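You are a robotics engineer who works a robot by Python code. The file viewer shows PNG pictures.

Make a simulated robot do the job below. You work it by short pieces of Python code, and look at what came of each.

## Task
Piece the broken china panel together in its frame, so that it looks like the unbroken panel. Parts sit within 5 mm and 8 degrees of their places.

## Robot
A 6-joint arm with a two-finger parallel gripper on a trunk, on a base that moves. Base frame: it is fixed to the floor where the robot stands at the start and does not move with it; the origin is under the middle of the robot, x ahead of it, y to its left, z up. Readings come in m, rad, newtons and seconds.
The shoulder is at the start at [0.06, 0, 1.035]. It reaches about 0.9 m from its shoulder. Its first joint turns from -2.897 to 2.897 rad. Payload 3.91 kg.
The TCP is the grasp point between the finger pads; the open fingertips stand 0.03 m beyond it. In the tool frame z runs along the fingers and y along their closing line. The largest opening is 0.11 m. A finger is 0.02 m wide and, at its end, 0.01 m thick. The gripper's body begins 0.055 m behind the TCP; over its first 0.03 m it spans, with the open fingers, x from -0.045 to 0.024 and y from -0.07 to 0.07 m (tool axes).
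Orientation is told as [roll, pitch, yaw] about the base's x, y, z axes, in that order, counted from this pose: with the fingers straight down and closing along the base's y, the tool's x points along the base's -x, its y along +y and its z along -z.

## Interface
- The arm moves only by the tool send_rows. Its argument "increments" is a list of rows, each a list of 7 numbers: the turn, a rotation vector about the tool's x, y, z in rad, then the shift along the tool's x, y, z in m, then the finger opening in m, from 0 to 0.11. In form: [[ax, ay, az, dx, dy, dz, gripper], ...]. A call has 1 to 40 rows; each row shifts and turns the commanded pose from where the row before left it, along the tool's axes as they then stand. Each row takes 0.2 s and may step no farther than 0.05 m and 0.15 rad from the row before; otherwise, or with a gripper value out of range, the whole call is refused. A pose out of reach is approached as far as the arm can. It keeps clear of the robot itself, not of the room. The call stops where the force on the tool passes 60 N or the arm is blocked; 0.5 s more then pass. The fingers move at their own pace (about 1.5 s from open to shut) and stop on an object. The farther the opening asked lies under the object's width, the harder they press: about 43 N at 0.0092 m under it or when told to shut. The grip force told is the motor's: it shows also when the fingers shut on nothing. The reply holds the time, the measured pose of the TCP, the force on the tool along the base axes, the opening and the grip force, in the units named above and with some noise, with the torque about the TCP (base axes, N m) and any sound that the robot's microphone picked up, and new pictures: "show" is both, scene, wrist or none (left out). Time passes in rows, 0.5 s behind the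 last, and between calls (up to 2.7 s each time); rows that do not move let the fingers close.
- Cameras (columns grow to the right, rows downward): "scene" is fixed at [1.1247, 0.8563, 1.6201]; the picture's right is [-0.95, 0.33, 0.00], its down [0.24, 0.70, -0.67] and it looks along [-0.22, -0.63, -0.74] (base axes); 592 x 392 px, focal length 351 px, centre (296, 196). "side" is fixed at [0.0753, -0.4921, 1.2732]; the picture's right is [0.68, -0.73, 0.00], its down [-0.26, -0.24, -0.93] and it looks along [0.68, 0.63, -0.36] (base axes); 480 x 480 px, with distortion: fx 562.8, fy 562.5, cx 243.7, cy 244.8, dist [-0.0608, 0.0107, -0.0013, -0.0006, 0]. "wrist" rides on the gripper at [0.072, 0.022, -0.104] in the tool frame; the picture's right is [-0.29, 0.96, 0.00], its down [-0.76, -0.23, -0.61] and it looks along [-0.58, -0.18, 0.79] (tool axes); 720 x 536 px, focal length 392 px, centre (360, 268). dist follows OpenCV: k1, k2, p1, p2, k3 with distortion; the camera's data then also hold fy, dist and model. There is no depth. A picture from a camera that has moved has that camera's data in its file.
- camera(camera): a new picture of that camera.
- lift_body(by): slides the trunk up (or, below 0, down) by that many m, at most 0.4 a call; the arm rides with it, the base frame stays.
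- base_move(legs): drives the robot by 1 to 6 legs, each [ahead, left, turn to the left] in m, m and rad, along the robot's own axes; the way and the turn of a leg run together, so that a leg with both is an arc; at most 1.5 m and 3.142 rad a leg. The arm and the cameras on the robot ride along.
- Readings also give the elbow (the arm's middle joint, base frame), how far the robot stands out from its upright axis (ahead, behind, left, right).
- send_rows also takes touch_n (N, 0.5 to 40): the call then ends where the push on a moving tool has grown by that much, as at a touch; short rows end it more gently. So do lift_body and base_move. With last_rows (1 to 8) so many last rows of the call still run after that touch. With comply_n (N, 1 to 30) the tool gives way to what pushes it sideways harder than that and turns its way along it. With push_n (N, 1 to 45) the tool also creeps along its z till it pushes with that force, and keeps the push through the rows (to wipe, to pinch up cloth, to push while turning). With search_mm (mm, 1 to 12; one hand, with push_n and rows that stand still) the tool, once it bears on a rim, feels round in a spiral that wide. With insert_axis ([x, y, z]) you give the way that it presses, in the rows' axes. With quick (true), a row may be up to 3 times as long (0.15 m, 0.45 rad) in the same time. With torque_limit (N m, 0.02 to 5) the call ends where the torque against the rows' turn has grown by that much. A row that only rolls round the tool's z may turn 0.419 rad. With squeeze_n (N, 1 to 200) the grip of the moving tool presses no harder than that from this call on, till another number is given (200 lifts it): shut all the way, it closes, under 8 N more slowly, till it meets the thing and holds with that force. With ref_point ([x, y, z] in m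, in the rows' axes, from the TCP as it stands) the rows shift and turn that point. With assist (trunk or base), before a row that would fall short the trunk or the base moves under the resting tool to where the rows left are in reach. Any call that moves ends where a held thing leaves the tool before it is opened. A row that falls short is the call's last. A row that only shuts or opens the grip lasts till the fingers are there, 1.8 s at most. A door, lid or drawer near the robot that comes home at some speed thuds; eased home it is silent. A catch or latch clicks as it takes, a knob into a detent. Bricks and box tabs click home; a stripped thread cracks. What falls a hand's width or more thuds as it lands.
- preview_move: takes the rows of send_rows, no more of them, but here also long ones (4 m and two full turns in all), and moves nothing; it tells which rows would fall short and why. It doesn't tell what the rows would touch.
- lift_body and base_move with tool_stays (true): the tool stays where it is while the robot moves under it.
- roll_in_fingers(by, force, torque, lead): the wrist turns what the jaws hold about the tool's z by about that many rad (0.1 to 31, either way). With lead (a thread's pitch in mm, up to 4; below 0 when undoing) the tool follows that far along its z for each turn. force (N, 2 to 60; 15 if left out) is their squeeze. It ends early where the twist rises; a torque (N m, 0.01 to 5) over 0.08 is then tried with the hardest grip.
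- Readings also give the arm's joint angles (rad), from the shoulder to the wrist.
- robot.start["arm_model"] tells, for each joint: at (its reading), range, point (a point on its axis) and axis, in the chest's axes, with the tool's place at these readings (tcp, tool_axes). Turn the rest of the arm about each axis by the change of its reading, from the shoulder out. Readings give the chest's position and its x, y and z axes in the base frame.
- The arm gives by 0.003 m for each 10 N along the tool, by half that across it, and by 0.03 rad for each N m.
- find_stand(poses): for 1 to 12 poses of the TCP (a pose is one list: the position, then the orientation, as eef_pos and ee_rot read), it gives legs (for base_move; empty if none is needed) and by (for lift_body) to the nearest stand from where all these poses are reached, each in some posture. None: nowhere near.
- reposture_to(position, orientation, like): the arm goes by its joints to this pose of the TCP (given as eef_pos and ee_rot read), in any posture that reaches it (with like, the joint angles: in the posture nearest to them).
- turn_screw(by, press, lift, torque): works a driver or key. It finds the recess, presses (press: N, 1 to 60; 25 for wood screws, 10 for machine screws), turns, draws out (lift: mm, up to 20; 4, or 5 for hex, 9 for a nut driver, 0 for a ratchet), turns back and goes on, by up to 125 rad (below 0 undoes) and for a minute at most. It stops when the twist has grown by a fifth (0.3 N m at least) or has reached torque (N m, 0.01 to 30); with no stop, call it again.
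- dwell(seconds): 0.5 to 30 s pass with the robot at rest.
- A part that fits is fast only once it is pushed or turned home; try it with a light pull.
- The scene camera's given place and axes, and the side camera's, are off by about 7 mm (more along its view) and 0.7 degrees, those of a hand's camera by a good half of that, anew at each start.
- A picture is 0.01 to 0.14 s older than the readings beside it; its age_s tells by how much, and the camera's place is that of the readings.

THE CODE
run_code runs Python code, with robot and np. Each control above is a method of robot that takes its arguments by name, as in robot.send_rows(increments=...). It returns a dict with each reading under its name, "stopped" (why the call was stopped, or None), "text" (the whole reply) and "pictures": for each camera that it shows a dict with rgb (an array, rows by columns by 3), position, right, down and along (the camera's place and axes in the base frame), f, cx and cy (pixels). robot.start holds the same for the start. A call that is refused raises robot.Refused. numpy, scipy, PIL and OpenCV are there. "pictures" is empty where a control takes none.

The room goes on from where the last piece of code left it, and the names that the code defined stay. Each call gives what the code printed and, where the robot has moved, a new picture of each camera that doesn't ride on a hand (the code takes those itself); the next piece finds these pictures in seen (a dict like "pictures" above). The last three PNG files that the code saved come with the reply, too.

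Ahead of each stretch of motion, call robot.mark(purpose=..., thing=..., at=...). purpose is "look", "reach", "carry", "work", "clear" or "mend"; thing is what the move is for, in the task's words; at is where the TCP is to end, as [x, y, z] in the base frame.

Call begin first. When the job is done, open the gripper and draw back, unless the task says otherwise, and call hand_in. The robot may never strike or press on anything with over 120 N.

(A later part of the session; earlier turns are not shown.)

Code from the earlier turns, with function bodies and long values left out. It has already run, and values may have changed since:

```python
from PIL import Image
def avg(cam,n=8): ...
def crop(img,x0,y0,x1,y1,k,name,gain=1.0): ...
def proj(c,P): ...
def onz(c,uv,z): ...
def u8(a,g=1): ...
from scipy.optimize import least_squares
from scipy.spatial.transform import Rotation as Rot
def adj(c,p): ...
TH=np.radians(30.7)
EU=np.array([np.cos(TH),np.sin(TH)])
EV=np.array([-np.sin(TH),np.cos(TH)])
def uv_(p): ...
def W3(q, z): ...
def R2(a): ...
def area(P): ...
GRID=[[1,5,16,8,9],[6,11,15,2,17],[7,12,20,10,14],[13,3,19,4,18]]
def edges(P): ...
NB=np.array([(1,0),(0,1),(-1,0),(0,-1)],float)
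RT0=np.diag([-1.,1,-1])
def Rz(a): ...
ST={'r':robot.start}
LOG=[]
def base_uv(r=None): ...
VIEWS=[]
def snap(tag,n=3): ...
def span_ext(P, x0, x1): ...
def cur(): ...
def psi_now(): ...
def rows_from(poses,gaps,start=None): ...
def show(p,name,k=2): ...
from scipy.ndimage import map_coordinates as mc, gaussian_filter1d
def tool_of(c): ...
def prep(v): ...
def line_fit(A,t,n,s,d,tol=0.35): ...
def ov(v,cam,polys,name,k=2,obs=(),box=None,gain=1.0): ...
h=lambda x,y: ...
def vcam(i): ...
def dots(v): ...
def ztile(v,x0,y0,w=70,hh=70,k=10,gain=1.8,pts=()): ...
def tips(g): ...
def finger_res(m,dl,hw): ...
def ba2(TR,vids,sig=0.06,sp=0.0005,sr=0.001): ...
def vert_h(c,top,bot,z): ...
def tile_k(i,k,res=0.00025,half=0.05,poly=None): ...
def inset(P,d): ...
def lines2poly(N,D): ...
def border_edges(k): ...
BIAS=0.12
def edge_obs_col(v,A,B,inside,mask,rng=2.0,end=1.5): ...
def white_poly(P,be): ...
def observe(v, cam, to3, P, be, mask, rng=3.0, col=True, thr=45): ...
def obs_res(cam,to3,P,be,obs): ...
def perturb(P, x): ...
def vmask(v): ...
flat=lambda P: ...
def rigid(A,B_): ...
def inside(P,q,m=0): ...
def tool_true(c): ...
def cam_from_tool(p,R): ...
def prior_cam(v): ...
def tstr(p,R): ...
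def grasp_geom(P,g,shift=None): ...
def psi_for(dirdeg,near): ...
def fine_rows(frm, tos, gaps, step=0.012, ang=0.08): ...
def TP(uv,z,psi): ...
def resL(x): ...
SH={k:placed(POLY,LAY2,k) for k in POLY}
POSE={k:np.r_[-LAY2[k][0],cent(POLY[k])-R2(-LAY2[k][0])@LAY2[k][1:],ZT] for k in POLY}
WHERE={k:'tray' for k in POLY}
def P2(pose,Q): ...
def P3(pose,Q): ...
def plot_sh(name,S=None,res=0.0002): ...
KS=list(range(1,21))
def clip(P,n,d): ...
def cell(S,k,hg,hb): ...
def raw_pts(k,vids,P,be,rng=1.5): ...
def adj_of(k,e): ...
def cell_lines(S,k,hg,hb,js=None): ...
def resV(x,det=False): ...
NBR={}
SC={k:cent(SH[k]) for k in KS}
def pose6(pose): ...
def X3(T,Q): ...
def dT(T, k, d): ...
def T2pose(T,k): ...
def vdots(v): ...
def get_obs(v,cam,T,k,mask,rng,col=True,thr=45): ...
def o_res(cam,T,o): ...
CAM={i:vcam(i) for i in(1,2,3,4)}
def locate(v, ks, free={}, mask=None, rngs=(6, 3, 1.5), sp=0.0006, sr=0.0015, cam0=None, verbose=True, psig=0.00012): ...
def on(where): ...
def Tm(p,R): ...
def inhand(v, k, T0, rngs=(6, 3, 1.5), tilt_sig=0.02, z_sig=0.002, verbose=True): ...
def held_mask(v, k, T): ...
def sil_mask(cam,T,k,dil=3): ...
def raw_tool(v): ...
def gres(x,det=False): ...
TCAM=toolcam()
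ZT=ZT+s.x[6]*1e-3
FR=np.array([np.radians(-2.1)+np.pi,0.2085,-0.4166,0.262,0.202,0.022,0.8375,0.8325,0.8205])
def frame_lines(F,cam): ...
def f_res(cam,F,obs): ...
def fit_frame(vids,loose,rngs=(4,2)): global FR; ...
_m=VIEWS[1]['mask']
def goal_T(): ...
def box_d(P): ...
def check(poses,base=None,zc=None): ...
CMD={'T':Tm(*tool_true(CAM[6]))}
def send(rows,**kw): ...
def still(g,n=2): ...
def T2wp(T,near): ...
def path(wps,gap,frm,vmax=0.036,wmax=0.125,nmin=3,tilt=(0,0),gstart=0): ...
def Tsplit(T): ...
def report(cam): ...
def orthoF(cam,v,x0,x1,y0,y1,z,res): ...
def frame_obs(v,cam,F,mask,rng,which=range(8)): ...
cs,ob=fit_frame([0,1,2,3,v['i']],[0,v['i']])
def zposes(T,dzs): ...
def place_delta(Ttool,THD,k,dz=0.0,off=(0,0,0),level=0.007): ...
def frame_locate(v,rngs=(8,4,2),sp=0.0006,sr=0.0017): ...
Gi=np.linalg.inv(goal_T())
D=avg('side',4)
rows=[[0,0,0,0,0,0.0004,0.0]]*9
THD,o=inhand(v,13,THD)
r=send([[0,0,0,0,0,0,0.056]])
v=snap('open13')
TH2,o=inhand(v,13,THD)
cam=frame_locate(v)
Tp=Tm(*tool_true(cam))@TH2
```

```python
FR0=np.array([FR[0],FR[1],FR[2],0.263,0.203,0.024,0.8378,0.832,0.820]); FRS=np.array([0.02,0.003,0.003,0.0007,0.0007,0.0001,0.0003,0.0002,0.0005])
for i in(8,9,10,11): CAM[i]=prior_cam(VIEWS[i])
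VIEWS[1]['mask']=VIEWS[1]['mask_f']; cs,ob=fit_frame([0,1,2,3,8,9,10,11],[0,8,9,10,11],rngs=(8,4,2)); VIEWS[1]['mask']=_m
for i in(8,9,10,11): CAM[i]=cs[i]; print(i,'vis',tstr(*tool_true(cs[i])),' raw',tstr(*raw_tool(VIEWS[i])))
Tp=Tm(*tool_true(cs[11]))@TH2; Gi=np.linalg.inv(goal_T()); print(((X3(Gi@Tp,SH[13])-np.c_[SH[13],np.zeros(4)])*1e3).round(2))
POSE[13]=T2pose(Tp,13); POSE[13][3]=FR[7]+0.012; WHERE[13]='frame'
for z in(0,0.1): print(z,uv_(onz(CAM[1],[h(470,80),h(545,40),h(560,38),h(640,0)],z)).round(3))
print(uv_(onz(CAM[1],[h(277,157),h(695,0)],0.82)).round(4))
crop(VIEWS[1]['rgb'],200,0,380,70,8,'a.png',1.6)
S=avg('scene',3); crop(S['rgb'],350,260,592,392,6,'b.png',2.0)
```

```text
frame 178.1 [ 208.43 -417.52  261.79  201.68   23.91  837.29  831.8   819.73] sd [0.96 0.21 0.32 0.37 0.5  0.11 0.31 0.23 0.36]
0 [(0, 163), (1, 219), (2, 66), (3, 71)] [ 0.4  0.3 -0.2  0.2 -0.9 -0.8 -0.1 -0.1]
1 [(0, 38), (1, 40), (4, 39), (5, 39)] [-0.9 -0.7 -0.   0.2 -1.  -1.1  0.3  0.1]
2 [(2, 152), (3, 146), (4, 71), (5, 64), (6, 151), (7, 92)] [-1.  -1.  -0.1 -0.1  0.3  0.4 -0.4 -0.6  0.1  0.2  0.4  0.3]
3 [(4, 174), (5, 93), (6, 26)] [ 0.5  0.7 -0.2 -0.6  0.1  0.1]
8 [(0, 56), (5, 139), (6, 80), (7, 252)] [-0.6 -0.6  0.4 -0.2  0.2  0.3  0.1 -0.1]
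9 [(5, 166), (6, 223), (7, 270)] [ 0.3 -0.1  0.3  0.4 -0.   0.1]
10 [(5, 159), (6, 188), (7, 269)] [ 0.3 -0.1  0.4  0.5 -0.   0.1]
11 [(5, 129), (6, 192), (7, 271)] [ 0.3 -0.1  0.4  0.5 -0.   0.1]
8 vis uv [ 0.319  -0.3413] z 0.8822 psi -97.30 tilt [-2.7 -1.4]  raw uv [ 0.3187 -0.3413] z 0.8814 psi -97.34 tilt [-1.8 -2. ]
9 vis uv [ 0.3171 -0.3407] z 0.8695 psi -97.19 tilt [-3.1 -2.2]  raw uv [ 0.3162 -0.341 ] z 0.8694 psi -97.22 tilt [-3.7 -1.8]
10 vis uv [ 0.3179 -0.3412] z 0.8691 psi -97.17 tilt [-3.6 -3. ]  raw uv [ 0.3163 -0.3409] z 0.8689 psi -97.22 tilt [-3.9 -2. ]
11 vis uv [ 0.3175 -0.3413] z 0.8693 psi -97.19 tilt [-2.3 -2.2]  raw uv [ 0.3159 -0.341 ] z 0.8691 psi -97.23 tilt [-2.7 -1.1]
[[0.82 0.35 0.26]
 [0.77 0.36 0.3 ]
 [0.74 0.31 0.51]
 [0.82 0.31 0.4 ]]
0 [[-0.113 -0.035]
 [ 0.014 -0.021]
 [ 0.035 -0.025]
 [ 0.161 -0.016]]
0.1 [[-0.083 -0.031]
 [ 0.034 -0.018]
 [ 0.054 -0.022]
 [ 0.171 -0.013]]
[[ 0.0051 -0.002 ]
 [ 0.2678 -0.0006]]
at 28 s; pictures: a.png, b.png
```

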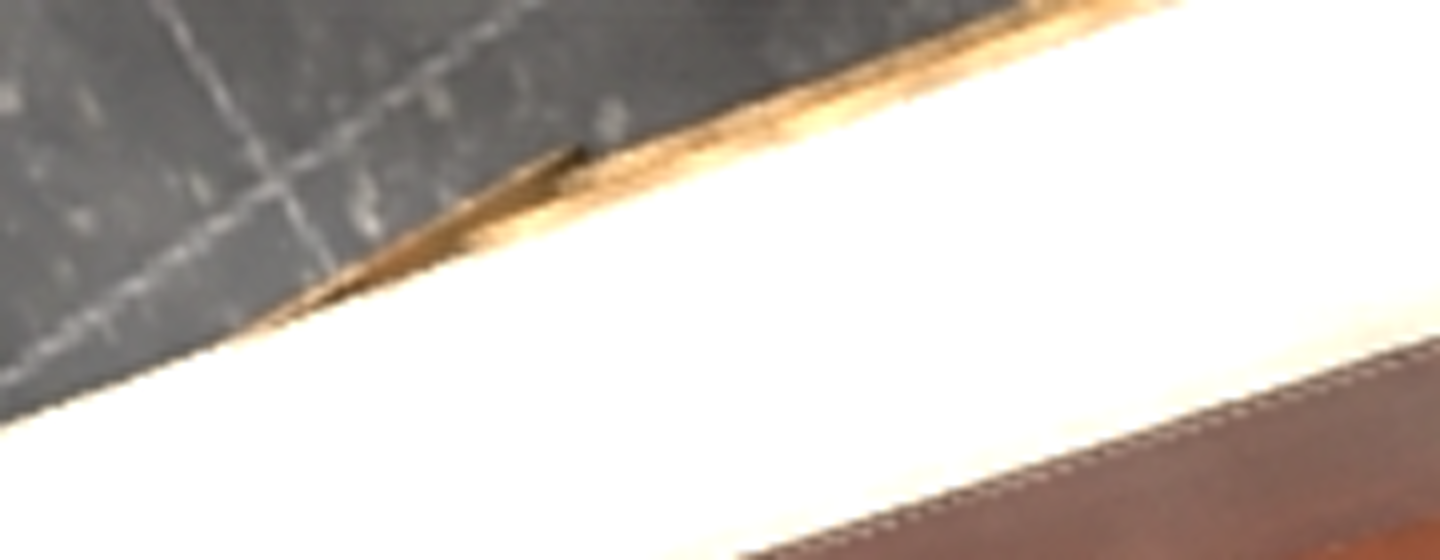

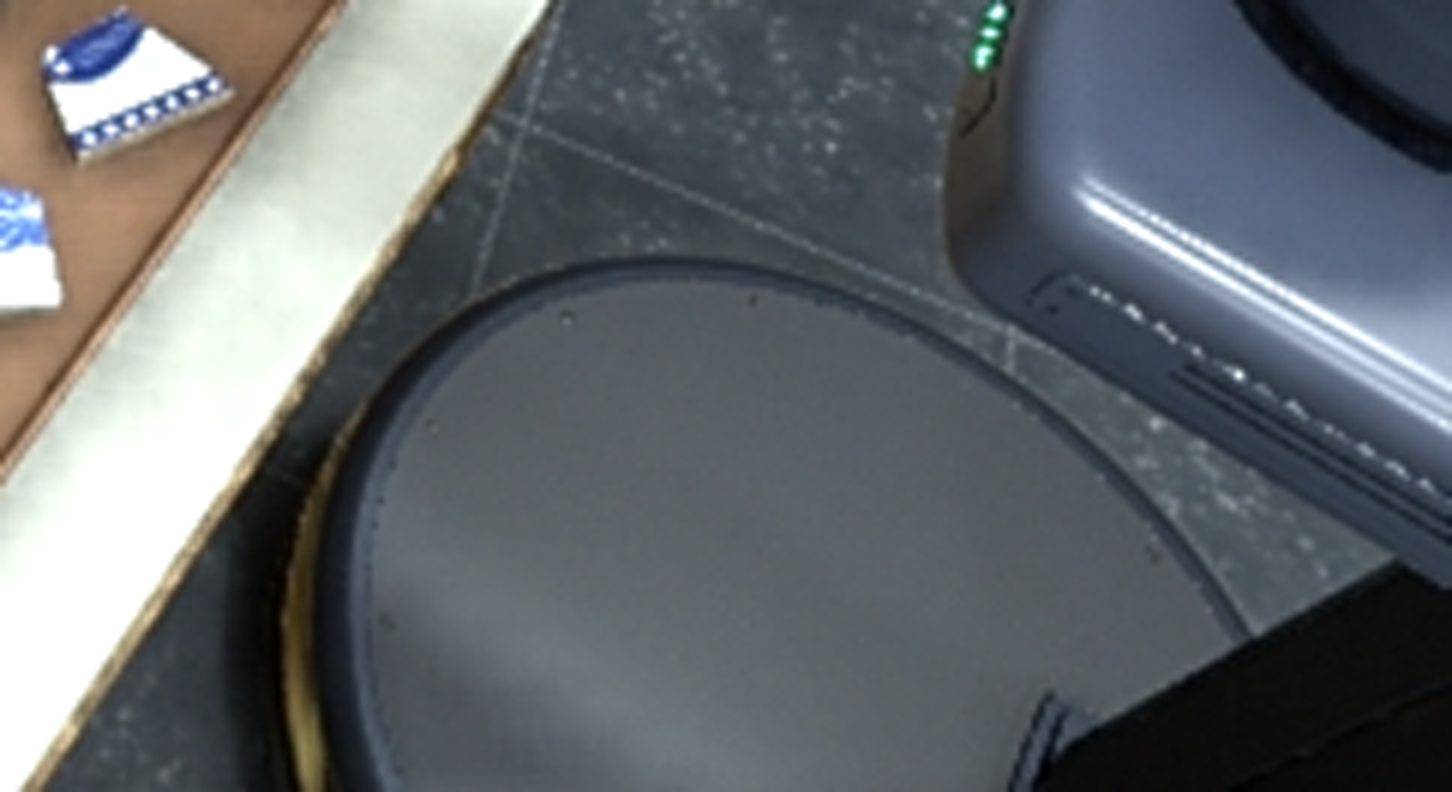

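```python
def sep(Pa,Pb):   # signed separation of convex polygons (SAT)
    best=-9
    for P,Q in((Pa,Pb),(Pb,Pa)):
        A,B_,T,N,L=edges(P); best=max(best,((Q@N.T).min(0)-(A*N).sum(1)).max())
    return best
def ccw(P): return P if area(P)>0 else P[::-1]
def finger_polys(c,n,w,extra):
    t=np.array([-n[1],n[0]]); return [ccw(np.array([c+s*n*y+t*x for x,y in[(-.01,w/2),(.01,w/2),(.01,w/2+0.0107+extra),(-.01,w/2+0.0107+extra)]])) for s in(1,-1)]
def cands(k):
    P=SH[k]; c=SC[k]; A,B_,T,N,L=edges(P); out=[]
    def add(n,s,cost,kind):
        t=np.array([-n[1],n[0]]); Rl=np.array([t,-n]); xs,ymin,ymax=span_ext((P-c)@Rl.T,s-.01,s+.01); w=ymax.max()-ymin.min()
        out.append(dict(k=k,c=c+np.array([s,(ymax.max()+ymin.min())/2])@Rl,n=n,w=w,cost=cost,kind=kind,s=s))
    for e in range(len(P)):
        Rl=np.array([T[e],-N[e]]); Q=(P-c)@Rl.T; xa,xb=Q[e,0],Q[(e+1)%len(P),0]; iv=Q[:,1].argmax(); xv=Q[iv,0]
        for s in np.arange(-0.012,0.0121,0.002):
            lo,hi=max(xa,s-.01),min(xb,s+.01); marg=min(xv-lo,hi-xv)
            if marg>0.004 and lo<-0.001 and hi>0.001: add(N[e],s,0.05*abs(xv)*1e3+0.08*max(0,7-marg*1e3)+0.01*abs(s)*1e3+0.2*(L[e]<0.016),'e%d-v%d'%(e,iv))
        for e2 in range(e+1,len(P)):
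            ang=np.degrees(np.arccos(-N[e]@N[e2]))
            if ang>23: continue
            n=N[e]-N[e2]; n/=np.linalg.norm(n); t=np.array([-n[1],n[0]]); xs=[sorted([(A[i]-c)@t,(B_[i]-c)@t]) for i in(e,e2)]; lo,hi=max(xs[0][0],xs[1][0]),min(xs[0][1],xs[1][1])
            wide=-np.sign((N[e]+N[e2])@t)
            for x in np.arange(-0.004,0.0081,0.002)*wide:   # where the pads' corners touch
                if lo+0.004<x<hi-0.004: add(n,x-wide*0.01,0.025*ang+0.01*max(0,ang-12)**1.5+0.05*abs(x*wide-0.002)*1e3,'w%d-%d(%.0f)'%(e,e2,ang))
    for g in out:
        F=finger_polys(g['c'],g['n'],g['w'],0.003); g['blk']={j for j in KS if j!=k and np.linalg.norm(SC[j]-c)<0.11 and min(sep(f,SH[j]) for f in F)<0.002}
        F=[P2(POSE[k],f) for f in finger_polys(g['c'],g['n'],g['w'],0.005)]
        g['tray']={j for j in KS if j!=k and WHERE[j]=='tray' and min(sep(f,P2(POSE[j],SH[j])) for f in F)<0.002}
        V=np.vstack(F); g['rim']=min(V[:,0].min()-TRAY[0],TRAY[1]-V[:,0].max(),V[:,1].min()-TRAY[2],TRAY[3]-V[:,1].max())
    return out
print(uv_(onz(CAM[2],[h(441,10),h(470,400),h(1335,130),h(800,50)],0.833)).round(4),uv_(onz(CAM[3],[h(270,585),h(360,625)],0.833)).round(4))
TRAY=[0.437,0.838,-0.507,-0.074]
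CAND={k:cands(k) for k in KS if k!=13}
ANG=np.linspace(0,2*np.pi,72,endpoint=False); DIRS=np.stack([np.cos(ANG),np.sin(ANG)],1)
NRM={k:{j:n for j,n in zip(NBR[k],edges(SH[k])[3])} for k in KS}
from functools import lru_cache
@lru_cache(None)
def gain(k,pl):
    if not pl: return 1.0
    return float((-DIRS@np.array([NRM[k][j] for j in pl]).T).min(1).max())
def step_cost(k,placed_,det=False):
    g=gain(k,tuple(j for j in NBR[k] if j in placed_)); c=3 if g<0.1 else 1.2 if g<0.25 else 0.4 if g<0.4 else 0; best=(9,None)
    for q in CAND[k]:
        if q['tray']-placed_ or q['rim']<0.001: continue
        cc=q['cost']+(1.0 if q['blk']&placed_ else 0)
        if cc<best[0]: best=(cc,q)
    return (c+best[0],g,best[1]) if det else c+best[0]
def total(o):
    pl={13}; t=0
    for i,k in enumerate(o):
        t+=step_cost(k,pl)+(0.0 if any(j in pl for j in NBR[k]) else 0.3); pl.add(k)
    return t
import random
def show_order(o):
    pl={13}
    for k in o:
        c,g,q=step_cost(k,pl,True); print(k,'cost %.2f gain %.2f'%(c,g),q and (q['kind'],round(q['cost'],2),'w%.0f s%.0f'%(q['w']*1e3,q['s']*1e3),'DROP' if q['blk']&pl else 'free',q['blk']&pl)); pl.add(k)
o0=[3,19,4,18,7,12,20,10,14,6,11,15,2,17,1,5,16,8,9]; print(total(o0)); res_=[]
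for seed in range(3):
    random.seed(seed); o=o0[:]; c=total(o); bo=(c,o)
    for it in range(12000):
        o2=o[:]; k=o2.pop(random.randrange(19)); o2.insert(random.randrange(19),k); c2=total(o2)
        if c2<c or random.random()<np.exp((c-c2)/(0.4*(1-it/12000)+0.02)): o,c=o2,c2
        if c<bo[0]: bo=(c,o)
    res_.append(bo); print(bo)
show_order(min(res_)[1])
```

```text
[[ 0.4331 -0.0789]
 [ 0.4362 -0.2646]
 [ 0.8385 -0.0674]
 [ 0.5872 -0.0715]] [[ 0.4417 -0.5079]
 [ 0.4841 -0.5093]]
20.186171228225536
(np.float64(16.323557140903652), [3, 7, 12, 11, 15, 5, 16, 20, 19, 10, 2, 8, 6, 14, 9, 4, 18, 1, 17])
(np.float64(15.718798440956196), [3, 7, 12, 11, 6, 1, 5, 16, 15, 20, 10, 2, 14, 8, 17, 19, 9, 4, 18])
(np.float64(15.878986527043441), [3, 7, 12, 6, 11, 1, 15, 20, 5, 19, 16, 10, 14, 2, 8, 17, 4, 18, 9])
3 cost 0.19 gain 1.00 ('w1-4(8)', np.float64(0.19), 'w49 s8', 'free', set())
7 cost 0.09 gain 0.78 ('w2-4(3)', np.float64(0.09), 'w51 s8', 'free', set())
12 cost 0.29 gain 0.67 ('w2-5(8)', np.float64(0.29), 'w62 s-10', 'free', set())
11 cost 0.18 gain 1.00 ('e2-v0', np.float64(0.18), 'w51 s0', 'free', set())
6 cost 1.30 gain 0.60 ('w0-2(12)', np.float64(0.3), 'w44 s8', 'DROP', {7})
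1 cost 0.10 gain 0.88 ('w2-4(4)', np.float64(0.1), 'w56 s8', 'free', set())
5 cost 1.13 gain 0.86 ('e3-v1', np.float64(0.13), 'w48 s0', 'DROP', {1, 11})
16 cost 0.13 gain 1.00 ('w1-3(5)', np.float64(0.13), 'w46 s8', 'free', set())
15 cost 1.03 gain 0.41 ('e5-v2', np.float64(0.03), 'w72 s-2', 'DROP', {16, 11, 12})
20 cost 0.32 gain 0.79 ('w0-3(13)', np.float64(0.32), 'w43 s-8', 'free', set())
10 cost 0.44 gain 1.00 ('e0-v3', np.float64(0.44), 'w40 s6', 'free', set())
2 cost 1.45 gain 0.30 ('e2-v0', np.float64(0.05), 'w54 s0', 'DROP', {10, 20})
14 cost 0.38 gain 1.00 ('e2-v0', np.float64(0.38), 'w69 s0', 'free', set())
8 cost 1.31 gain 0.75 ('e3-v0', np.float64(0.31), 'w58 s-4', 'DROP', {16, 15})
17 cost 1.04 gain 0.60 ('e5-v2', np.float64(0.04), 'w55 s0', 'DROP', {8, 2})
19 cost 1.43 gain 0.29 ('e1-v4', np.float64(0.03), 'w51 s0', 'DROP', {3, 20})
9 cost 1.39 gain 0.70 ('w1-3(12)', np.float64(0.39), 'w42 s6', 'DROP', {17})
4 cost 1.90 gain 0.40 ('e5-v3', np.float64(0.9), 'w60 s-8', 'DROP', {10, 20})
18 cost 1.62 gain 0.89 ('w1-3(18)', np.float64(0.62), 'w46 s8', 'DROP', {4, 14})
at 28 s; pictures: none, as the robot has not moved
```

```python
def step_cost(k,placed_,det=False):
    g=gain(k,tuple(j for j in NBR[k] if j in placed_)); c=4 if g<0.25 else 1.5 if g<0.38 else 0.6 if g<0.55 else 0; best=(9,None)
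    for q in CAND[k]:
        if q['tray']-placed_ or q['rim']<0.001: continue
        cc=q['cost']+(0.8 if q['blk']&placed_ else 0)
        if cc<best[0]: best=(cc,q)
    return (c+best[0],g,best[1]) if det else c+best[0]
TOP=GRID[0]
def total(o):
    pl={13}; t=0
    for i,k in enumerate(o):
        t+=step_cost(k,pl)+(0.0 if any(j in pl for j in NBR[k]) else 0.5)+(0.04*max(0,14-i) if k in TOP else 0); pl.add(k)
    return t+(0 if o[-1] in TOP else 0.5)
print(total(o0)); res_=[]
for seed in range(4):
    random.seed(seed); o=o0[:]; c=total(o); bo=(c,o)
    for it in range(15000):
        o2=o[:]; k=o2.pop(random.randrange(19)); o2.insert(random.randrange(19),k); c2=total(o2)
        if c2<c or random.random()<np.exp((c-c2)/(0.4*(1-it/15000)+0.02)): o,c=o2,c2
        if c<bo[0]: bo=(c,o)
    res_.append(bo); print(bo)
show_order(min(res_)[1])
for q in CAND[4]: print(q['kind'],round(q['cost'],2),round(q['s'],3),round(q['rim'],4),q['tray'],q['blk'])
```

```text
25.08617122822553
(np.float64(16.003955840222574), [3, 7, 12, 6, 11, 15, 20, 19, 2, 10, 4, 18, 14, 5, 1, 16, 8, 17, 9])
(np.float64(16.14820932793819), [3, 7, 12, 11, 6, 15, 20, 2, 10, 19, 4, 14, 18, 5, 16, 8, 17, 9, 1])
(np.float64(16.003955840222574), [7, 3, 12, 6, 11, 15, 20, 19, 2, 10, 4, 18, 14, 5, 16, 8, 17, 9, 1])
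(np.float64(16.423557140903654), [7, 3, 12, 11, 15, 20, 19, 2, 6, 10, 14, 5, 16, 4, 8, 18, 1, 17, 9])
3 cost 0.19 gain 1.00 ('w1-4(8)', np.float64(0.19), 'w49 s8', 'free', set())
7 cost 0.09 gain 0.78 ('w2-4(3)', np.float64(0.09), 'w51 s8', 'free', set())
12 cost 0.29 gain 0.67 ('w2-5(8)', np.float64(0.29), 'w62 s-10', 'free', set())
6 cost 0.31 gain 0.92 ('w1-4(12)', np.float64(0.31), 'w54 s-8', 'free', set())
11 cost 0.92 gain 0.74 ('e0-v3', np.float64(0.12), 'w52 s0', 'DROP', {12, 6, 7})
15 cost 0.23 gain 0.86 ('w2-6(9)', np.float64(0.23), 'w51 s-8', 'free', set())
20 cost 0.32 gain 0.79 ('w0-3(13)', np.float64(0.32), 'w43 s-8', 'free', set())
19 cost 2.33 gain 0.29 ('e1-v4', np.float64(0.03), 'w51 s0', 'DROP', {3, 20})
2 cost 0.85 gain 0.83 ('e2-v0', np.float64(0.05), 'w54 s0', 'DROP', {20})
10 cost 1.24 gain 0.84 ('e0-v3', np.float64(0.44), 'w40 s6', 'DROP', {2})
4 cost 1.70 gain 0.69 ('e5-v3', np.float64(0.9), 'w60 s-8', 'DROP', {10, 20})
18 cost 0.72 gain 1.00 ('w1-3(18)', np.float64(0.72), 'w47 s6', 'free', set())
14 cost 1.46 gain 0.39 ('e3-v1', np.float64(0.06), 'w61 s0', 'DROP', {10, 18, 2})
5 cost 0.33 gain 0.81 ('w0-3(9)', np.float64(0.33), 'w48 s-10', 'free', set())
1 cost 0.90 gain 0.72 ('w2-4(4)', np.float64(0.1), 'w56 s8', 'DROP', {5})
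16 cost 0.93 gain 0.75 ('w1-3(5)', np.float64(0.13), 'w46 s8', 'DROP', {15})
8 cost 1.11 gain 0.75 ('e3-v0', np.float64(0.31), 'w58 s-4', 'DROP', {16, 15})
17 cost 0.84 gain 0.60 ('e5-v2', np.float64(0.04), 'w55 s0', 'DROP', {8, 2})
9 cost 1.19 gain 0.70 ('w1-3(12)', np.float64(0.39), 'w42 s6', 'DROP', {17})
e0-v4 0.49 0.002 -0.0144 set() {18, 19, 20}
e0-v4 0.37 0.004 -0.0151 set() {18, 19, 20}
e0-v4 0.39 0.006 -0.0159 set() {18, 19, 20}
e0-v4 0.41 0.008 -0.0167 set() {18, 19, 20}
w0-4(15) 0.74 -0.014 -0.0102 set() {18, 19}
w0-4(15) 0.64 -0.012 -0.011 set() {18, 19}
w0-4(15) 0.54 -0.01 -0.0118 set() {18, 19}
w0-4(15) 0.44 -0.008 -0.0126 set() {18, 19}
w0-4(15) 0.54 -0.006 -0.0134 set() {18, 19}
w0-4(15) 0.64 -0.004 -0.0142 set() {18, 19}
e1-v5 0.21 -0.004 -0.0145 set() {19, 14}
e1-v5 0.06 -0.002 -0.0132 set() {10, 19, 14}
e1-v5 0.04 0.0 -0.0119 set() {10, 19, 14}
e1-v5 0.06 0.002 -0.0106 set() {10, 19, 14}
e1-v5 0.1 0.004 -0.0092 set() {10, 19, 14}
e1-v5 0.28 0.006 -0.0079 set() {10, 19, 14}
w2-5(7) 0.47 -0.014 -0.0015 set() {10, 18, 14}
w2-5(7) 0.37 -0.012 -0.0013 set() {10, 18, 14}
w2-5(7) 0.27 -0.01 -0.0012 set() {10, 14}
w2-5(7) 0.17 -0.008 -0.001 set() {10, 14}
w2-5(7) 0.27 -0.006 -0.0009 set() {10, 14}
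w2-5(7) 0.37 -0.004 -0.0008 set() {10, 14}
w2-5(7) 0.47 -0.002 -0.0006 set() {10}
e5-v3 0.9 -0.008 0.001 set() {10, 20}
at 28 s; pictures: none, as the robot has not moved
```

```python
ORDER=[3, 7, 12, 6, 11, 15, 20, 19, 2, 10, 4, 18, 14, 5, 1, 16, 8, 17, 9]
NAME={1:'top-left corner piece (red bud)',2:'inner piece with the small blue bud',3:'bottom piece with the blue fish',4:'bottom piece with the red fish',5:'top piece with the lotus tips',6:'left piece with the leaf top',7:'left piece with the leaf',8:'top piece with sun and birds',9:'top-right corner piece (sun)',10:'inner piece with stem and water',11:'inner piece with the lotus',12:'inner piece with leaf and stem',13:'bottom-left corner piece',14:'right piece with the leaf',15:'inner piece with lotus petal and leaf',16:'top piece with the birds',17:'right piece with a bit of sun',18:'bottom-right corner piece',19:'bottom piece with the fish tails',20:'inner piece with water and stem'}
thing=lambda k:'china panel: '+NAME[k]
CMD['T']=Tm(*tool_true(CAM[11])); CMD['T'][:3,3]+=np.r_[EU*0.0004,0]
JOB={}
def shoulder(b): return np.array(b[:2])+0.06*np.array([np.cos(b[2]),np.sin(b[2])])
def plan_piece(k,bpick=None,bplace=None,q=None,flip=None):
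    pl=set(on('frame')); q=q or step_cost(k,pl,True)[2]; drop=bool(q['blk']&pl)
    bp=base_uv() if bpick is None else bpick; bq=bp if bplace is None else bplace
    cp=P2(POSE[k],q['c']); cq=P2(FR,q['c']); a=np.degrees(np.arctan2(q['n'][1],q['n'][0]))-90; opts=[]
    az=lambda c,b:np.degrees(np.arctan2(*(c-shoulder(b))[::-1])); wrap=lambda x:(x+180)%360-180
    q7now=np.degrees(ST['r']['joint angles'][6])
    for f in(0,180):
        q7p=wrap(az(cp,bp)-(a+f+np.degrees(POSE[k][0]))); q7q=wrap(az(cq,bq)-(a+f+np.degrees(FR[0])))
        cost=abs(q7p-q7now)+abs(q7q-q7p)+0.5*abs(q7q)+1000*(max(abs(q7p),abs(q7q))>165); opts.append((cost,f,az(cp,bp)-q7p,az(cq,bq)-q7q,q7p,q7q))
    print(k,q['kind'],'w %.1f'%(q['w']*1e3),'DROP' if drop else 'free','pick',cp.round(3),'reach %.3f'%np.linalg.norm(cp-shoulder(bp)),'place',cq.round(3),'reach %.3f'%np.linalg.norm(cq-shoulder(bq)),'\n  opts',np.round(opts).tolist())
    o=min(opts) if flip is None else opts[flip]
    JOB.clear(); JOB.update(k=k,q=q,drop=drop,depth=0.004 if drop else 0.0047,a=a+o[1],psi_pick=o[2],psi_place=o[3],open=min(0.11,q['w']+0.013)); return JOB
def grasp_wp(dz=0.0):
    k=JOB['k']; ps=JOB['a']+np.degrees(POSE[k][0]); ps+=360*np.round((JOB['psi_pick']-ps)/360)
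    return (*P2(POSE[k],JOB['q']['c']),ZT+0.03-JOB['depth']+dz,ps)
def fly(wps,gap,tilt=(0,0),pre=(),nstill=2,gstart=0,frm=None,dry=False,minclear=0.012,**kw):
    frm=frm or Tsplit(CMD['T']); poses,gaps=path(wps,gap,frm,tilt=tilt,gstart=gstart); o=check(poses)
    if dry: return poses
    assert o[:,1:3].min()>minclear and o[:,0].max()<0.0015,'clearance/reach'
    rows=list(pre)+rows_from(poses,gaps,frm)+still(gap,nstill)
    for i in range(0,len(rows),40):
        r=send(rows[i:i+40],**kw)
        if r['stopped']: break
    return r
def blend(Tv,a=0.7,b=0.4):
    T=CMD['T']; e=Tv[:3,3]-T[:3,3]; w=Rot.from_matrix(Tv[:3,:3]@T[:3,:3].T).as_rotvec()
    print('  seen-cmd mm',(np.r_[e[:2]@EU,e[:2]@EV,e[2]]*1e3).round(2),'mrad',(w*1e3).round(1))
    w=w*[b,b,0.8]; CMD['T']=Tm(T[:3,3]+a*e,Rot.from_rotvec(w).as_matrix()@T[:3,:3])
_loc=locate
def locate(v,ks,free={},mask=None,rngs=(6,3,1.5),sp=0.0008,sr=0.0025,cam0=None,verbose=True,psig=0.00012,useframe=False,masks={}):
    c0=prior_cam(v); cam=cam0 or c0; mask=vmask(v) if mask is None else mask; T0={k:pose6(POSE[k]) for k in ks}; T=dict(T0)
    for rng in rngs:
        ob=[o for o in(get_obs(v,cam,T[k],k,mask,rng,col=rng<4,thr=35) for k in ks) if o]; kk=[o['k'] for o in ob]
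        fo=frame_obs(v,cam,FR,mask,rng+1,which=(1,3,5,7)) if useframe else []
        def unpack(x):
            x=x*1e-3; return adj(c0,x[:6]),{k:dT(T0[k],k,np.array([x[6+3*i],x[7+3*i],0,0,0,x[8+3*i]/0.03])) for i,k in enumerate(kk)}
        def f(x):
            c,TT=unpack(x); return np.concatenate([x[:3]*1e-3/sp,x[3:6]*1e-3/sr]+[x[6+3*i:9+3*i]*1e-3/free.get(k,psig) for i,k in enumerate(kk)]+[o_res(c,TT[o['k']],o) for o in ob]+[f_res(c,FR,fo)/2])
        s=least_squares(f,np.zeros(6+3*len(kk)),loss='soft_l1',f_scale=4 if rng>4 else 2,max_nfev=30)
        if rng<2: s=least_squares(f,s.x,loss='cauchy',f_scale=2.5,max_nfev=30)
        cam,TT=unpack(s.x); T.update(TT)
    if verbose:
        print('view',v['i'],v['tag'],'dcam',s.x[:6].round(1),' '.join('%d:(%d,%d,%.1f,%s)'%(o['k'],len(o['ob']),len(o['dQ']),np.median(np.abs(o_res(cam,T[o['k']],o))),s.x[6+3*i:9+3*i].round(2).tolist() if np.abs(s.x[6+3*i:9+3*i]).max()>0.15 else '') for i,o in enumerate(ob)),'frame',[(o['e'],o['N']) for o in fo],f_res(cam,FR,fo).round(1)); print('  tool',tstr(*tool_true(cam)))
    CAM[v['i']]=cam; return cam,{k:T[k] for k in kk},ob
def look_tray(name='a.png'):
    k=JOB['k']; v=snap('pre%d'%k); fr={j:(0.0003 if j==k else 0.00015) for j in KS}
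    for j in ROUGH: fr[j]=0.002
    cam,T,ob=locate(v,on('tray'),free=fr)
    for o in ob:
        if o['k']==k or (o['k'] in ROUGH and len(o['ob'])>=4): POSE[o['k']]=T2pose(T[o['k']],o['k']); ROUGH.discard(o['k'])
    Tv=Tm(*tool_true(cam)); blend(Tv); q=JOB['q']; F=[P3(np.r_[POSE[k][:3],ZT],f) for f in finger_polys(q['c'],q['n'],JOB['open'],0)]
    ov(v,cam,[X3(T[j],SH[j]) for j in T]+F,name,k=2,box=(60,0,660,380)); return v
ROUGH={9,11,15,17}
plan_piece(3); w=grasp_wp(0.016); robot.mark(purpose='reach',thing=thing(3),at=list(W3(w[:2],w[2]-0.016)))
p0=uv_(CMD['T'][:3,3]); ps=np.degrees(psi_now()); print(w,ps)
ps_=fly([(*p0,0.885,ps),(0.42,-0.325,0.91,ps+(w[3]-ps)*0.3),(0.53,-0.22,0.91,ps+(w[3]-ps)*0.7),w],JOB['open'],dry=True); print(len(ps_))
```

```text
3 w1-4(8) w 49.2 free pick [ 0.595 -0.123] reach 0.460 place [ 0.272 -0.344] reach 0.600 
  opts [[246.0, 0.0, -202.0, -178.0, 147.0, 82.0], [152.0, 180.0, -22.0, 2.0, -33.0, -98.0]]
(np.float64(0.5945838953350975), np.float64(-0.1232100499973931), np.float64(0.8786804536462399), np.float64(-21.500535339214593)) -97.1631042351755
  check: ik err 0.0000 hand 0.035 arm 0.056 elbow 0.94 q7 0.58
14
at 28 s; pictures: none, as the robot has not moved
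```

```python
r=fly([(*p0,0.886,ps),(0.42,-0.325,0.91,ps+(w[3]-ps)*0.3),(0.53,-0.22,0.91,ps+(w[3]-ps)*0.7),w],JOB['open'],gstart=0.15)
v=look_tray()
```

```text
check: ik err 0.0000 hand 0.035 arm 0.056 elbow 0.94 q7 0.58
t 32.2 stop None tcp [ 0.5944 -0.1237] 0.8778 rot [-0.004  0.006  0.155] F [-0.3, 0.4, 0.1] gap 0.0627 0.1 base [ 0.3305  0.3129 -1.5698] chest 1.1449 
view 12 pre3 dcam [-0.1  0.6 -0.7  1.5  0.4  0.1] 2:(3,0,0.6,) 3:(6,7,1.2,[-0.17, 0.09, 0.03]) 7:(4,0,0.8,[0.16, -0.04, -0.07]) 8:(4,2,0.6,[-0.15, -0.17, 0.08]) 12:(5,0,0.2,) 16:(1,0,0.0,) frame [] []
  tool uv [ 0.5947 -0.1226] z 0.8765 psi -21.81 tilt [-3.7  4.4]
  seen-cmd mm [ 0.11  0.6  -2.17] mrad [-3.7  4.4 -5.4]
at 32 s; pictures: scene, side, a.png
```

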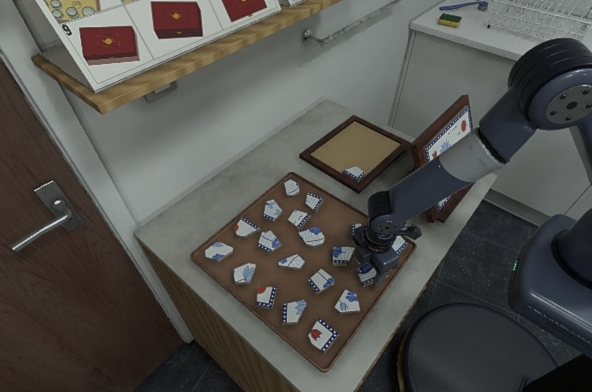

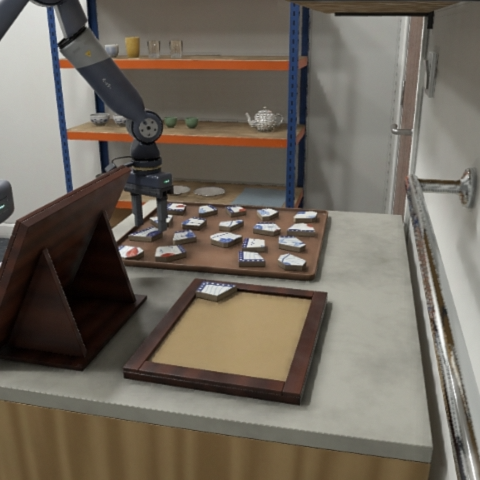

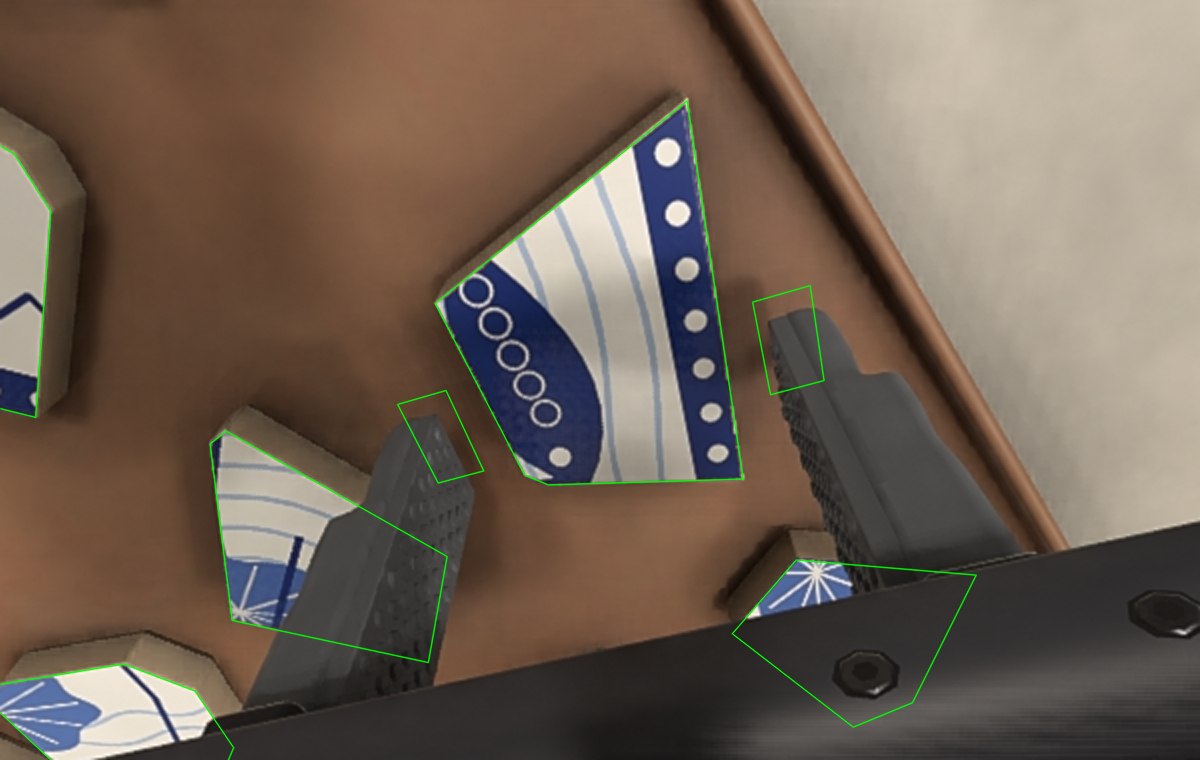

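```python
def wpT(w,tilt=(0,0)): return Tm(W3(w[:2],w[2]),Rz(np.radians(w[3])+TH)@RT0@Rot.from_rotvec([*tilt,0]).as_matrix())
def slide_dir(k):
    pl=[j for j in NBR[k] if j>0 and WHERE[j]=='frame']; rim=[j for j in NBR[k] if j<0]
    def best(js):
        g=(-DIRS@np.array([NRM[k][j] for j in js]).T).min(1); return DIRS[g.argmax()],g.max()
    if not pl: return best(rim)[0] if rim else np.zeros(2)
    d,g=best(pl+rim)
    return d if g>0.45 else best(pl)[0]
def descend_rows(nst=2):
    T0=CMD['T']; Tg=wpT(grasp_wp()); dz=T0[2,3]-Tg[2,3]; ds=[d for d in(0.016,0.009,0.004,0.001,0) if d<dz-0.003]
    return rows_from(zposes(Tg,ds),[JOB['open']]*len(ds),Tsplit(T0))+still(JOB['open'],nst)+still(0.0,2),Tg
def over_wp(TH_):
    k=JOB['k']; T=place_delta(goal_T()@np.linalg.inv(TH_),TH_,k,dz=0.0165,off=(*(0.0025*slide_dir(k)),0)); return T2wp(T,JOB['psi_place'])
def pick_and_carry(via,squeeze=15,**kw):
    k=JOB['k']; rows,Tg=descend_rows(); JOB['TH']=np.linalg.inv(Tg)@pose6(POSE[k]); g=grasp_wp(); w,tl=over_wp(JOB['TH'])
    wps=[(g[0],g[1],g[2]+0.022,g[3])]+[(a,b,c,g[3]+(w[3]-g[3])*f) for a,b,c,f in via]+[w]
    poses,gaps=path2(wps,0.0,Tsplit(Tg),g[3],tilt=tl); o=check(poses); assert o[:,1:3].min()>0.012 and o[:,0].max()<0.0015
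    robot.mark(purpose='reach',thing=thing(k),at=list(Tg[:3,3])); r=send(rows,squeeze_n=squeeze)
    assert r['stopped'] is None and abs(r['finger_gap']-JOB['q']['w'])<0.004,'grip'
    WHERE[k]='hand'; robot.mark(purpose='carry',thing=thing(k),at=list(W3(w[:2],w[2]-0.0165)))
    return send(rows_from(poses,gaps,Tsplit(Tg))+still(0.0,2))
def path2(wps,gap,frm,near,**kw):
    global psi_now
    old=psi_now; psi_now=lambda:np.radians(near)
    try: return path(wps,gap,frm,**kw)
    finally: psi_now=old
def rel_pose(pose,k):   # error of a piece against its place: dx, dy (panel axes), angle
    c=(P2(pose,SC[k])-FR[1:3])@R2(FR[0])-SC[k]; return np.r_[c,(pose[0]-FR[0]+np.pi)%(2*np.pi)-np.pi]
def in_panel(k,e): return (SH[k]-SC[k])@R2(e[2]).T+SC[k]+e[:2]
def gaps_of(k,e):
    Q=in_panel(k,e); g={}
    for j in NBR[k]:
        if j<0: g[j]=FR[3+(-1-j)%2]/2-(Q@NB[-1-j]).max()
        elif WHERE[j]=='frame': g[j]=sep(Q,in_panel(j,rel_pose(POSE[j],j)))
    return g
def best_target(k):
    from scipy.optimize import minimize
    def f(x):
        g=gaps_of(k,np.array([x[0],x[1],x[2]/0.03])*1e-3)
        return x@x+sum(3*max(0,(1.1 if j>0 else 1.3)-v*1e3)**2+(0.3*max(0,v*1e3-1.1)**2 if j>0 else 0) for j,v in g.items())
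    x=minimize(f,np.zeros(3),method='Nelder-Mead',options=dict(xatol=0.02,fatol=0.002,initial_simplex=np.vstack([np.zeros(3),0.4*np.eye(3)]))).x
    return np.array([x[0],x[1],x[2]/0.03])*1e-3
fmt=lambda e:'dx %.2f dy %.2f mm %.2f deg'%(e[0]*1e3,e[1]*1e3,np.degrees(e[2]))
LOOSE={}
def look_frame(tag,name='a.png',held=True,bl=True,zoom=3):
    k=JOB['k']; v=snap('%s%d'%(tag,k)); fr={j:LOOSE.get(j,0.0002) for j in KS}
    if held:
        JOB['TH'],oh=inhand(v,k,JOB['TH'],rngs=(9,5,2.5,1.5) if tag=='over' else (4,2.5,1.5),tilt_sig=0.012); v['mask']=vmask(v)|sil_mask(TCAM,JOB['TH'],k)
    cam,T,ob=locate(v,on('frame'),free=fr,useframe=True,rngs=(7,4,2.5,1.5))
    for o in ob:
        j=o['k']
        if len(o['ob'])+len(o['dQ'])>=4: POSE[j]=T2pose(T[j],j); LOOSE.pop(j,None)
    Tv=Tm(*tool_true(cam)); JOB['Tv']=Tv; polys=[X3(T[j],SH[j]) for j in T]; obs=sum([o['ob'] for o in ob],[])
    if bl: blend(Tv,0.8)
    if held:
        Tp=Tv@JOB['TH']; pose=T2pose(Tp,k); e=rel_pose(pose,k); JOB['pose']=pose; polys.append(X3(Tp,SH[k])); obs+=oh['ob']
        print('  piece',fmt(e),'height %.2f'%((pose[3]-FR[7]-0.012)*1e3),'tilt',(Tp[:2,2]*1e3).round(1),'tip over tops %.2f'%((Tv[2,3]-0.03-FR[7]-0.012)*1e3),'gaps',{j:round(float(g)*1e3,2) for j,g in gaps_of(k,e).items()})
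    if name: ov(v,cam,polys,name,k=zoom,obs=obs,box=(160,40,560,340),gain=1.15)
    return v
LOOSE[13]=0.0004
r=pick_and_carry([(0.53,-0.22,0.905,0.35),(0.42,-0.325,0.905,0.7)]); v=look_frame('over')
```

```text
check: ik err 0.0000 hand 0.045 arm 0.057 elbow 0.90 q7 1.70
t 34.8 stop None tcp [ 0.5941 -0.1235] 0.8628 rot [0.003 0.004 0.164] F [0.6, -0.7, 0.3] gap 0.0484 12.0 base [ 0.3305  0.3129 -1.5698] chest 1.1449 
t 38.9 stop None tcp [ 0.2711 -0.3472] 0.885 rot [0.004 0.001 0.565] F [-0.3, -1.1, -0.8] gap 0.0484 12.2 base [ 0.3304  0.313  -1.5698] chest 1.1467 
inhand 3 d [  0.05  -0.11   0.09 -12.33  -3.06   2.11] n 7 6 rms 1.7 centre [ 8.05  2.15 25.39] normal [  3.1 -12.3] sd [0.07 0.01 0.14 4.01 2.7  0.66]
view 13 over3 dcam [-0.4 -0.5 -0.8 -3.2 -0.9 -0.4] 13:(3,7,0.4,[0.19, -0.04, 0.01]) frame [(3, 111)] [0.4 0.6]
  tool uv [ 0.2707 -0.348 ] z 0.8847 psi 1.64 tilt [0.4 1.3]
  seen-cmd mm [ 0.86 -2.4  -0.89] mrad [ 0.4  1.3 -4.5]
  piece dx 1.04 dy 4.03 mm -0.38 deg height 15.53 tilt [  5.3 -12.5] tip over tops 10.91 gaps {13: 0.77, -4: 5.19}
at 39 s; pictures: scene, side, a.png
```

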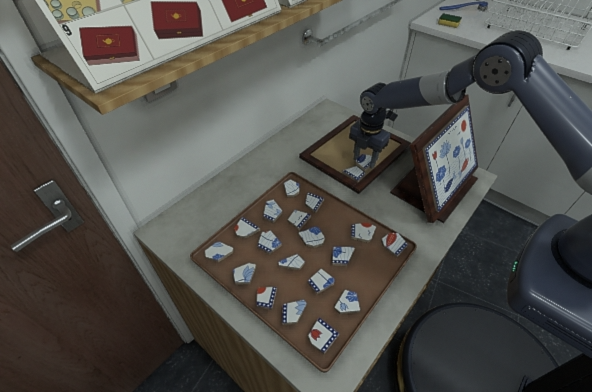

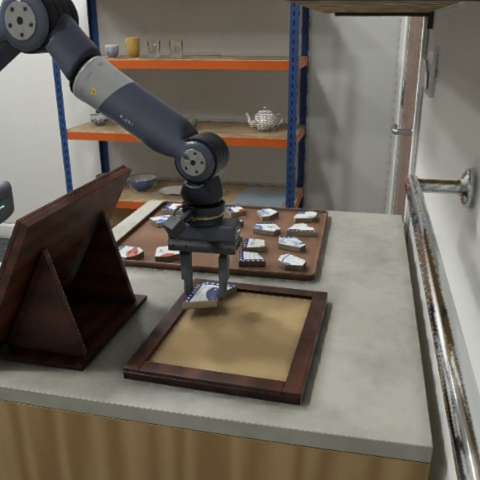

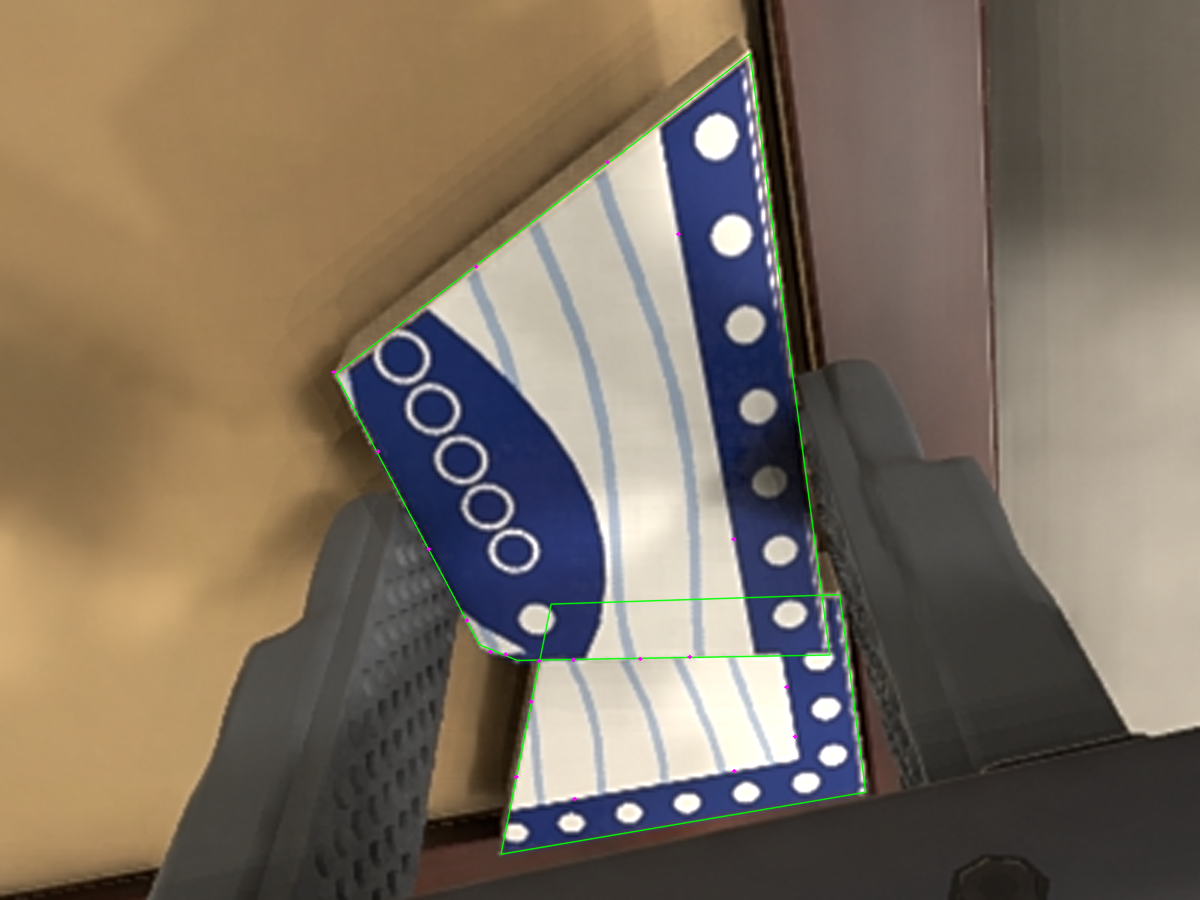

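```python
def edge_obs(v,A,B,inside,mask,rng=3.0,end=2.0,step=1.0,thr=45,noblue=False):
    L=np.linalg.norm(B-A)
    if L<2*end+3: return None
    t=(B-A)/L; n=np.array([t[1],-t[0]]); n=n if (A-inside)@n>0 else -n
    s=np.arange(end,L-end,step); o=np.arange(-rng-2.5,rng+2.51,0.25); C=A+s[:,None]*t
    G=C[:,None]+o[None,:,None]*n; ok=(G[...,0].min(1)>1)&(G[...,0].max(1)<719)&(G[...,1].min(1)>1)&(G[...,1].max(1)<535)
    if ok.sum()<3: return None
    G=G[ok];s=s[ok]; co=[G[...,1]-.5,G[...,0]-.5]; ok=~(mc(mask.astype(np.float32),co,order=0)>0)[:,8:-4].any(1)
    Y=mc(v['Y'],co,order=1); g=gaussian_filter1d(Y,2.0,axis=1,order=1); gs=g
    if noblue:
        if 'BR' not in v: v['BR']=(v['rgb'][...,2]-v['rgb'][...,0]).astype(np.float32)
        BR=mc(v['BR'],co,order=1); gs=np.where(np.roll(BR,-6,1)>3,0,g)
    i=10+np.argmin(gs[:,10:-10],1); ar=np.arange(len(i))
    yi=Y[ar,i-8]; yo=np.minimum(Y[ar,i+8],Y[ar,i+6]); ok&=(yi-yo>thr)&(i>10)&(i<len(o)-11)&(Y[ar,i-10]>0.85*yi)
    a,b,c=g[ar,i-1],g[ar,i],g[ar,i+1]; ok&=(b<=a)&(b<=c)&(gs[ar,i]<0); d=o[i]+0.25*0.5*(a-c)/(a-2*b+c+1e-9)
    if ok.sum()<3: return None
    ok&=yi>0.6*np.percentile(yi[ok],80)
    return line_fit(A,t,n,s[ok],d[ok])
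def observe(v,cam,to3,P,be,mask,rng=3.0,col=True,thr=45):
    prep(v); Wp=white_poly(P,be); X=to3(Wp)
    if ((X-cam['position'])@cam['along']).min()<0.03: return []
    q=proj(cam,X); ins=q.mean(0); out=[]
    if q[:,0].max()<0 or q[:,0].min()>720 or q[:,1].max()<0 or q[:,1].min()>420: return []
    for e in range(len(P)):
        A,B_=q[e],q[(e+1)%len(P)]; o=edge_obs(v,A,B_,ins,mask,rng,thr=thr,noblue=e not in be); L=np.linalg.norm(A-B_)
        if o and o['N']<7: o=None
        if o: o.update(e=e,b=BIAS,sig=np.sqrt(0.05**2+0.3**2/(o['N']/2))); out.append(o)
        if col and e not in be and (o is None or o['N']<0.4*L):
            o=edge_obs_col(v,A,B_,ins,mask,min(rng,2.0))
            if o and o['N']>=12: o.update(e=e,b=0.0,sig=np.sqrt(0.35**2+0.5**2/(o['N']/2)),col=True); out.append(o)
    return out
def inhand(v,k,T0,rngs=(6,3,1.5),tilt_sig=0.01,z_sig=0.001,xy_sig=0.005,verbose=True):
    T=T0.copy(); mask=held_mask(v,k,T0)
    for rng in rngs:
        o=get_obs(v,TCAM,T,k,mask,rng,col=rng<4,thr=28)
        f=lambda x:np.r_[o_res(TCAM,dT(T0,k,x*1e-3),o),x[:2]*1e-3/xy_sig,x[2]*1e-3/z_sig,x[3:5]*1e-3/tilt_sig,x[5]*1e-3/(xy_sig/0.025)]
        s=least_squares(f,np.zeros(6),loss='soft_l1',f_scale=4)
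        if rng<4: s=least_squares(f,s.x,loss='cauchy',f_scale=2)
        T=dT(T0,k,s.x*1e-3); mask=held_mask(v,k,T)
    if verbose: print('inhand',k,'d',s.x.round(2),'edges',[(x['e'],x['N']) for x in o['ob']],'dots',len(o['dQ']),'res',np.median(np.abs(o_res(TCAM,T,o))).round(1),np.abs(o_res(TCAM,T,o)).max().round(1),'centre',(X3(T,SC[k])[0]*1e3).round(2),'normal',(T[:2,2]*1e3).round(1),'sd',np.sqrt(np.diag(np.linalg.inv(s.jac.T@s.jac))).round(2))
    return T,o
def blend(Tv,a=0.8,b=0.15):
    T=CMD['T']; e=Tv[:3,3]-T[:3,3]; w=Rot.from_matrix(Tv[:3,:3]@T[:3,:3].T).as_rotvec()
    print('  seen-cmd mm',(np.r_[e[:2]@EU,e[:2]@EV,e[2]]*1e3).round(2),'mrad',(w*1e3).round(1))
    CMD['T']=Tm(T[:3,3]+a*e,Rot.from_rotvec(w*b).as_matrix()@T[:3,:3])
CMD['T'][:3,:3]=Rz(0.005)@CMD['T'][:3,:3]
def measure(v,name='a.png',held=True,bl=True,zoom=3,firm=True,rngs=(4,2.5,1.5)):
    k=JOB['k']; fr={j:LOOSE.get(j,0.0002) for j in KS}; v.pop('mask',None)
    if held:
        JOB['TH'],oh=inhand(v,k,JOB['TH'],rngs=rngs,**(dict(tilt_sig=0.004,z_sig=0.0002,xy_sig=0.0005) if firm else {})); v['mask']=vmask(v)|sil_mask(TCAM,JOB['TH'],k)
    cam,T,ob=locate(v,on('frame'),free=fr,useframe=True,rngs=(7,4,2.5,1.5))
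    for o in ob:
        j=o['k']
        if len(o['ob'])+len(o['dQ'])>=4: POSE[j]=T2pose(T[j],j); LOOSE.pop(j,None)
    Tv=Tm(*tool_true(cam)); JOB['Tv']=Tv; polys=[X3(T[j],SH[j]) for j in T]; obs=sum([o['ob'] for o in ob],[])
    if bl: blend(Tv)
    if held:
        Tp=Tv@JOB['TH']; pose=T2pose(Tp,k); e=rel_pose(pose,k); JOB['pose']=pose; polys.append(X3(Tp,SH[k])); obs+=oh['ob']
        print('  piece',fmt(e),'height %.2f'%((pose[3]-FR[7]-0.012)*1e3),'tilt',(Tp[:2,2]*1e3).round(1),'tip over tops %.2f'%((Tv[2,3]-0.03-FR[7]-0.012)*1e3),'gaps',{j:round(float(g)*1e3,2) for j,g in gaps_of(k,e).items()})
    if name: ov(v,cam,polys,name,k=zoom,obs=obs,box=(160,40,560,340),gain=1.1)
    return v
def look_frame(tag,**kw): return measure(snap('%s%d'%(tag,JOB['k'])),**kw)
JOB['TH']=np.linalg.inv(wpT(grasp_wp()))@pose6(POSE[3]); measure(v,bl=False,firm=False); print(fmt(best_target(3)),fmt(rel_pose(POSE[13],13)))
```

```text
inhand 3 d [ 0.02 -0.11  0.1  -8.07 -4.32  2.28] edges [(0, 95), (1, 8), (1, 60), (3, 28), (4, 177)] dots 6 res 0.4 3.3 centre [ 8.02  2.15 25.4 ] normal [ 4.3 -8.1] sd [0.08 0.01 0.13 4.64 2.85 0.65]
view 13 over3 dcam [-0.6  0.3 -0.6 -4.3 -0.3 -2.9] 13:(3,7,0.3,[-0.12, 0.39, -0.06]) frame [(3, 110), (7, 54)] [1.1 1.  2.5 2.2]
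  tool uv [ 0.2708 -0.3474] z 0.8848 psi 1.50 tilt [-0.6  2. ]
  piece dx 0.96 dy 3.47 mm -0.53 deg height 15.66 tilt [ 2.6 -8.5] tip over tops 11.05 gaps {13: 0.78, -4: 4.53}
dx 0.26 dy -0.03 mm -0.01 deg dx 0.56 dy 0.06 mm -0.02 deg
at 39 s; pictures: a.png
```

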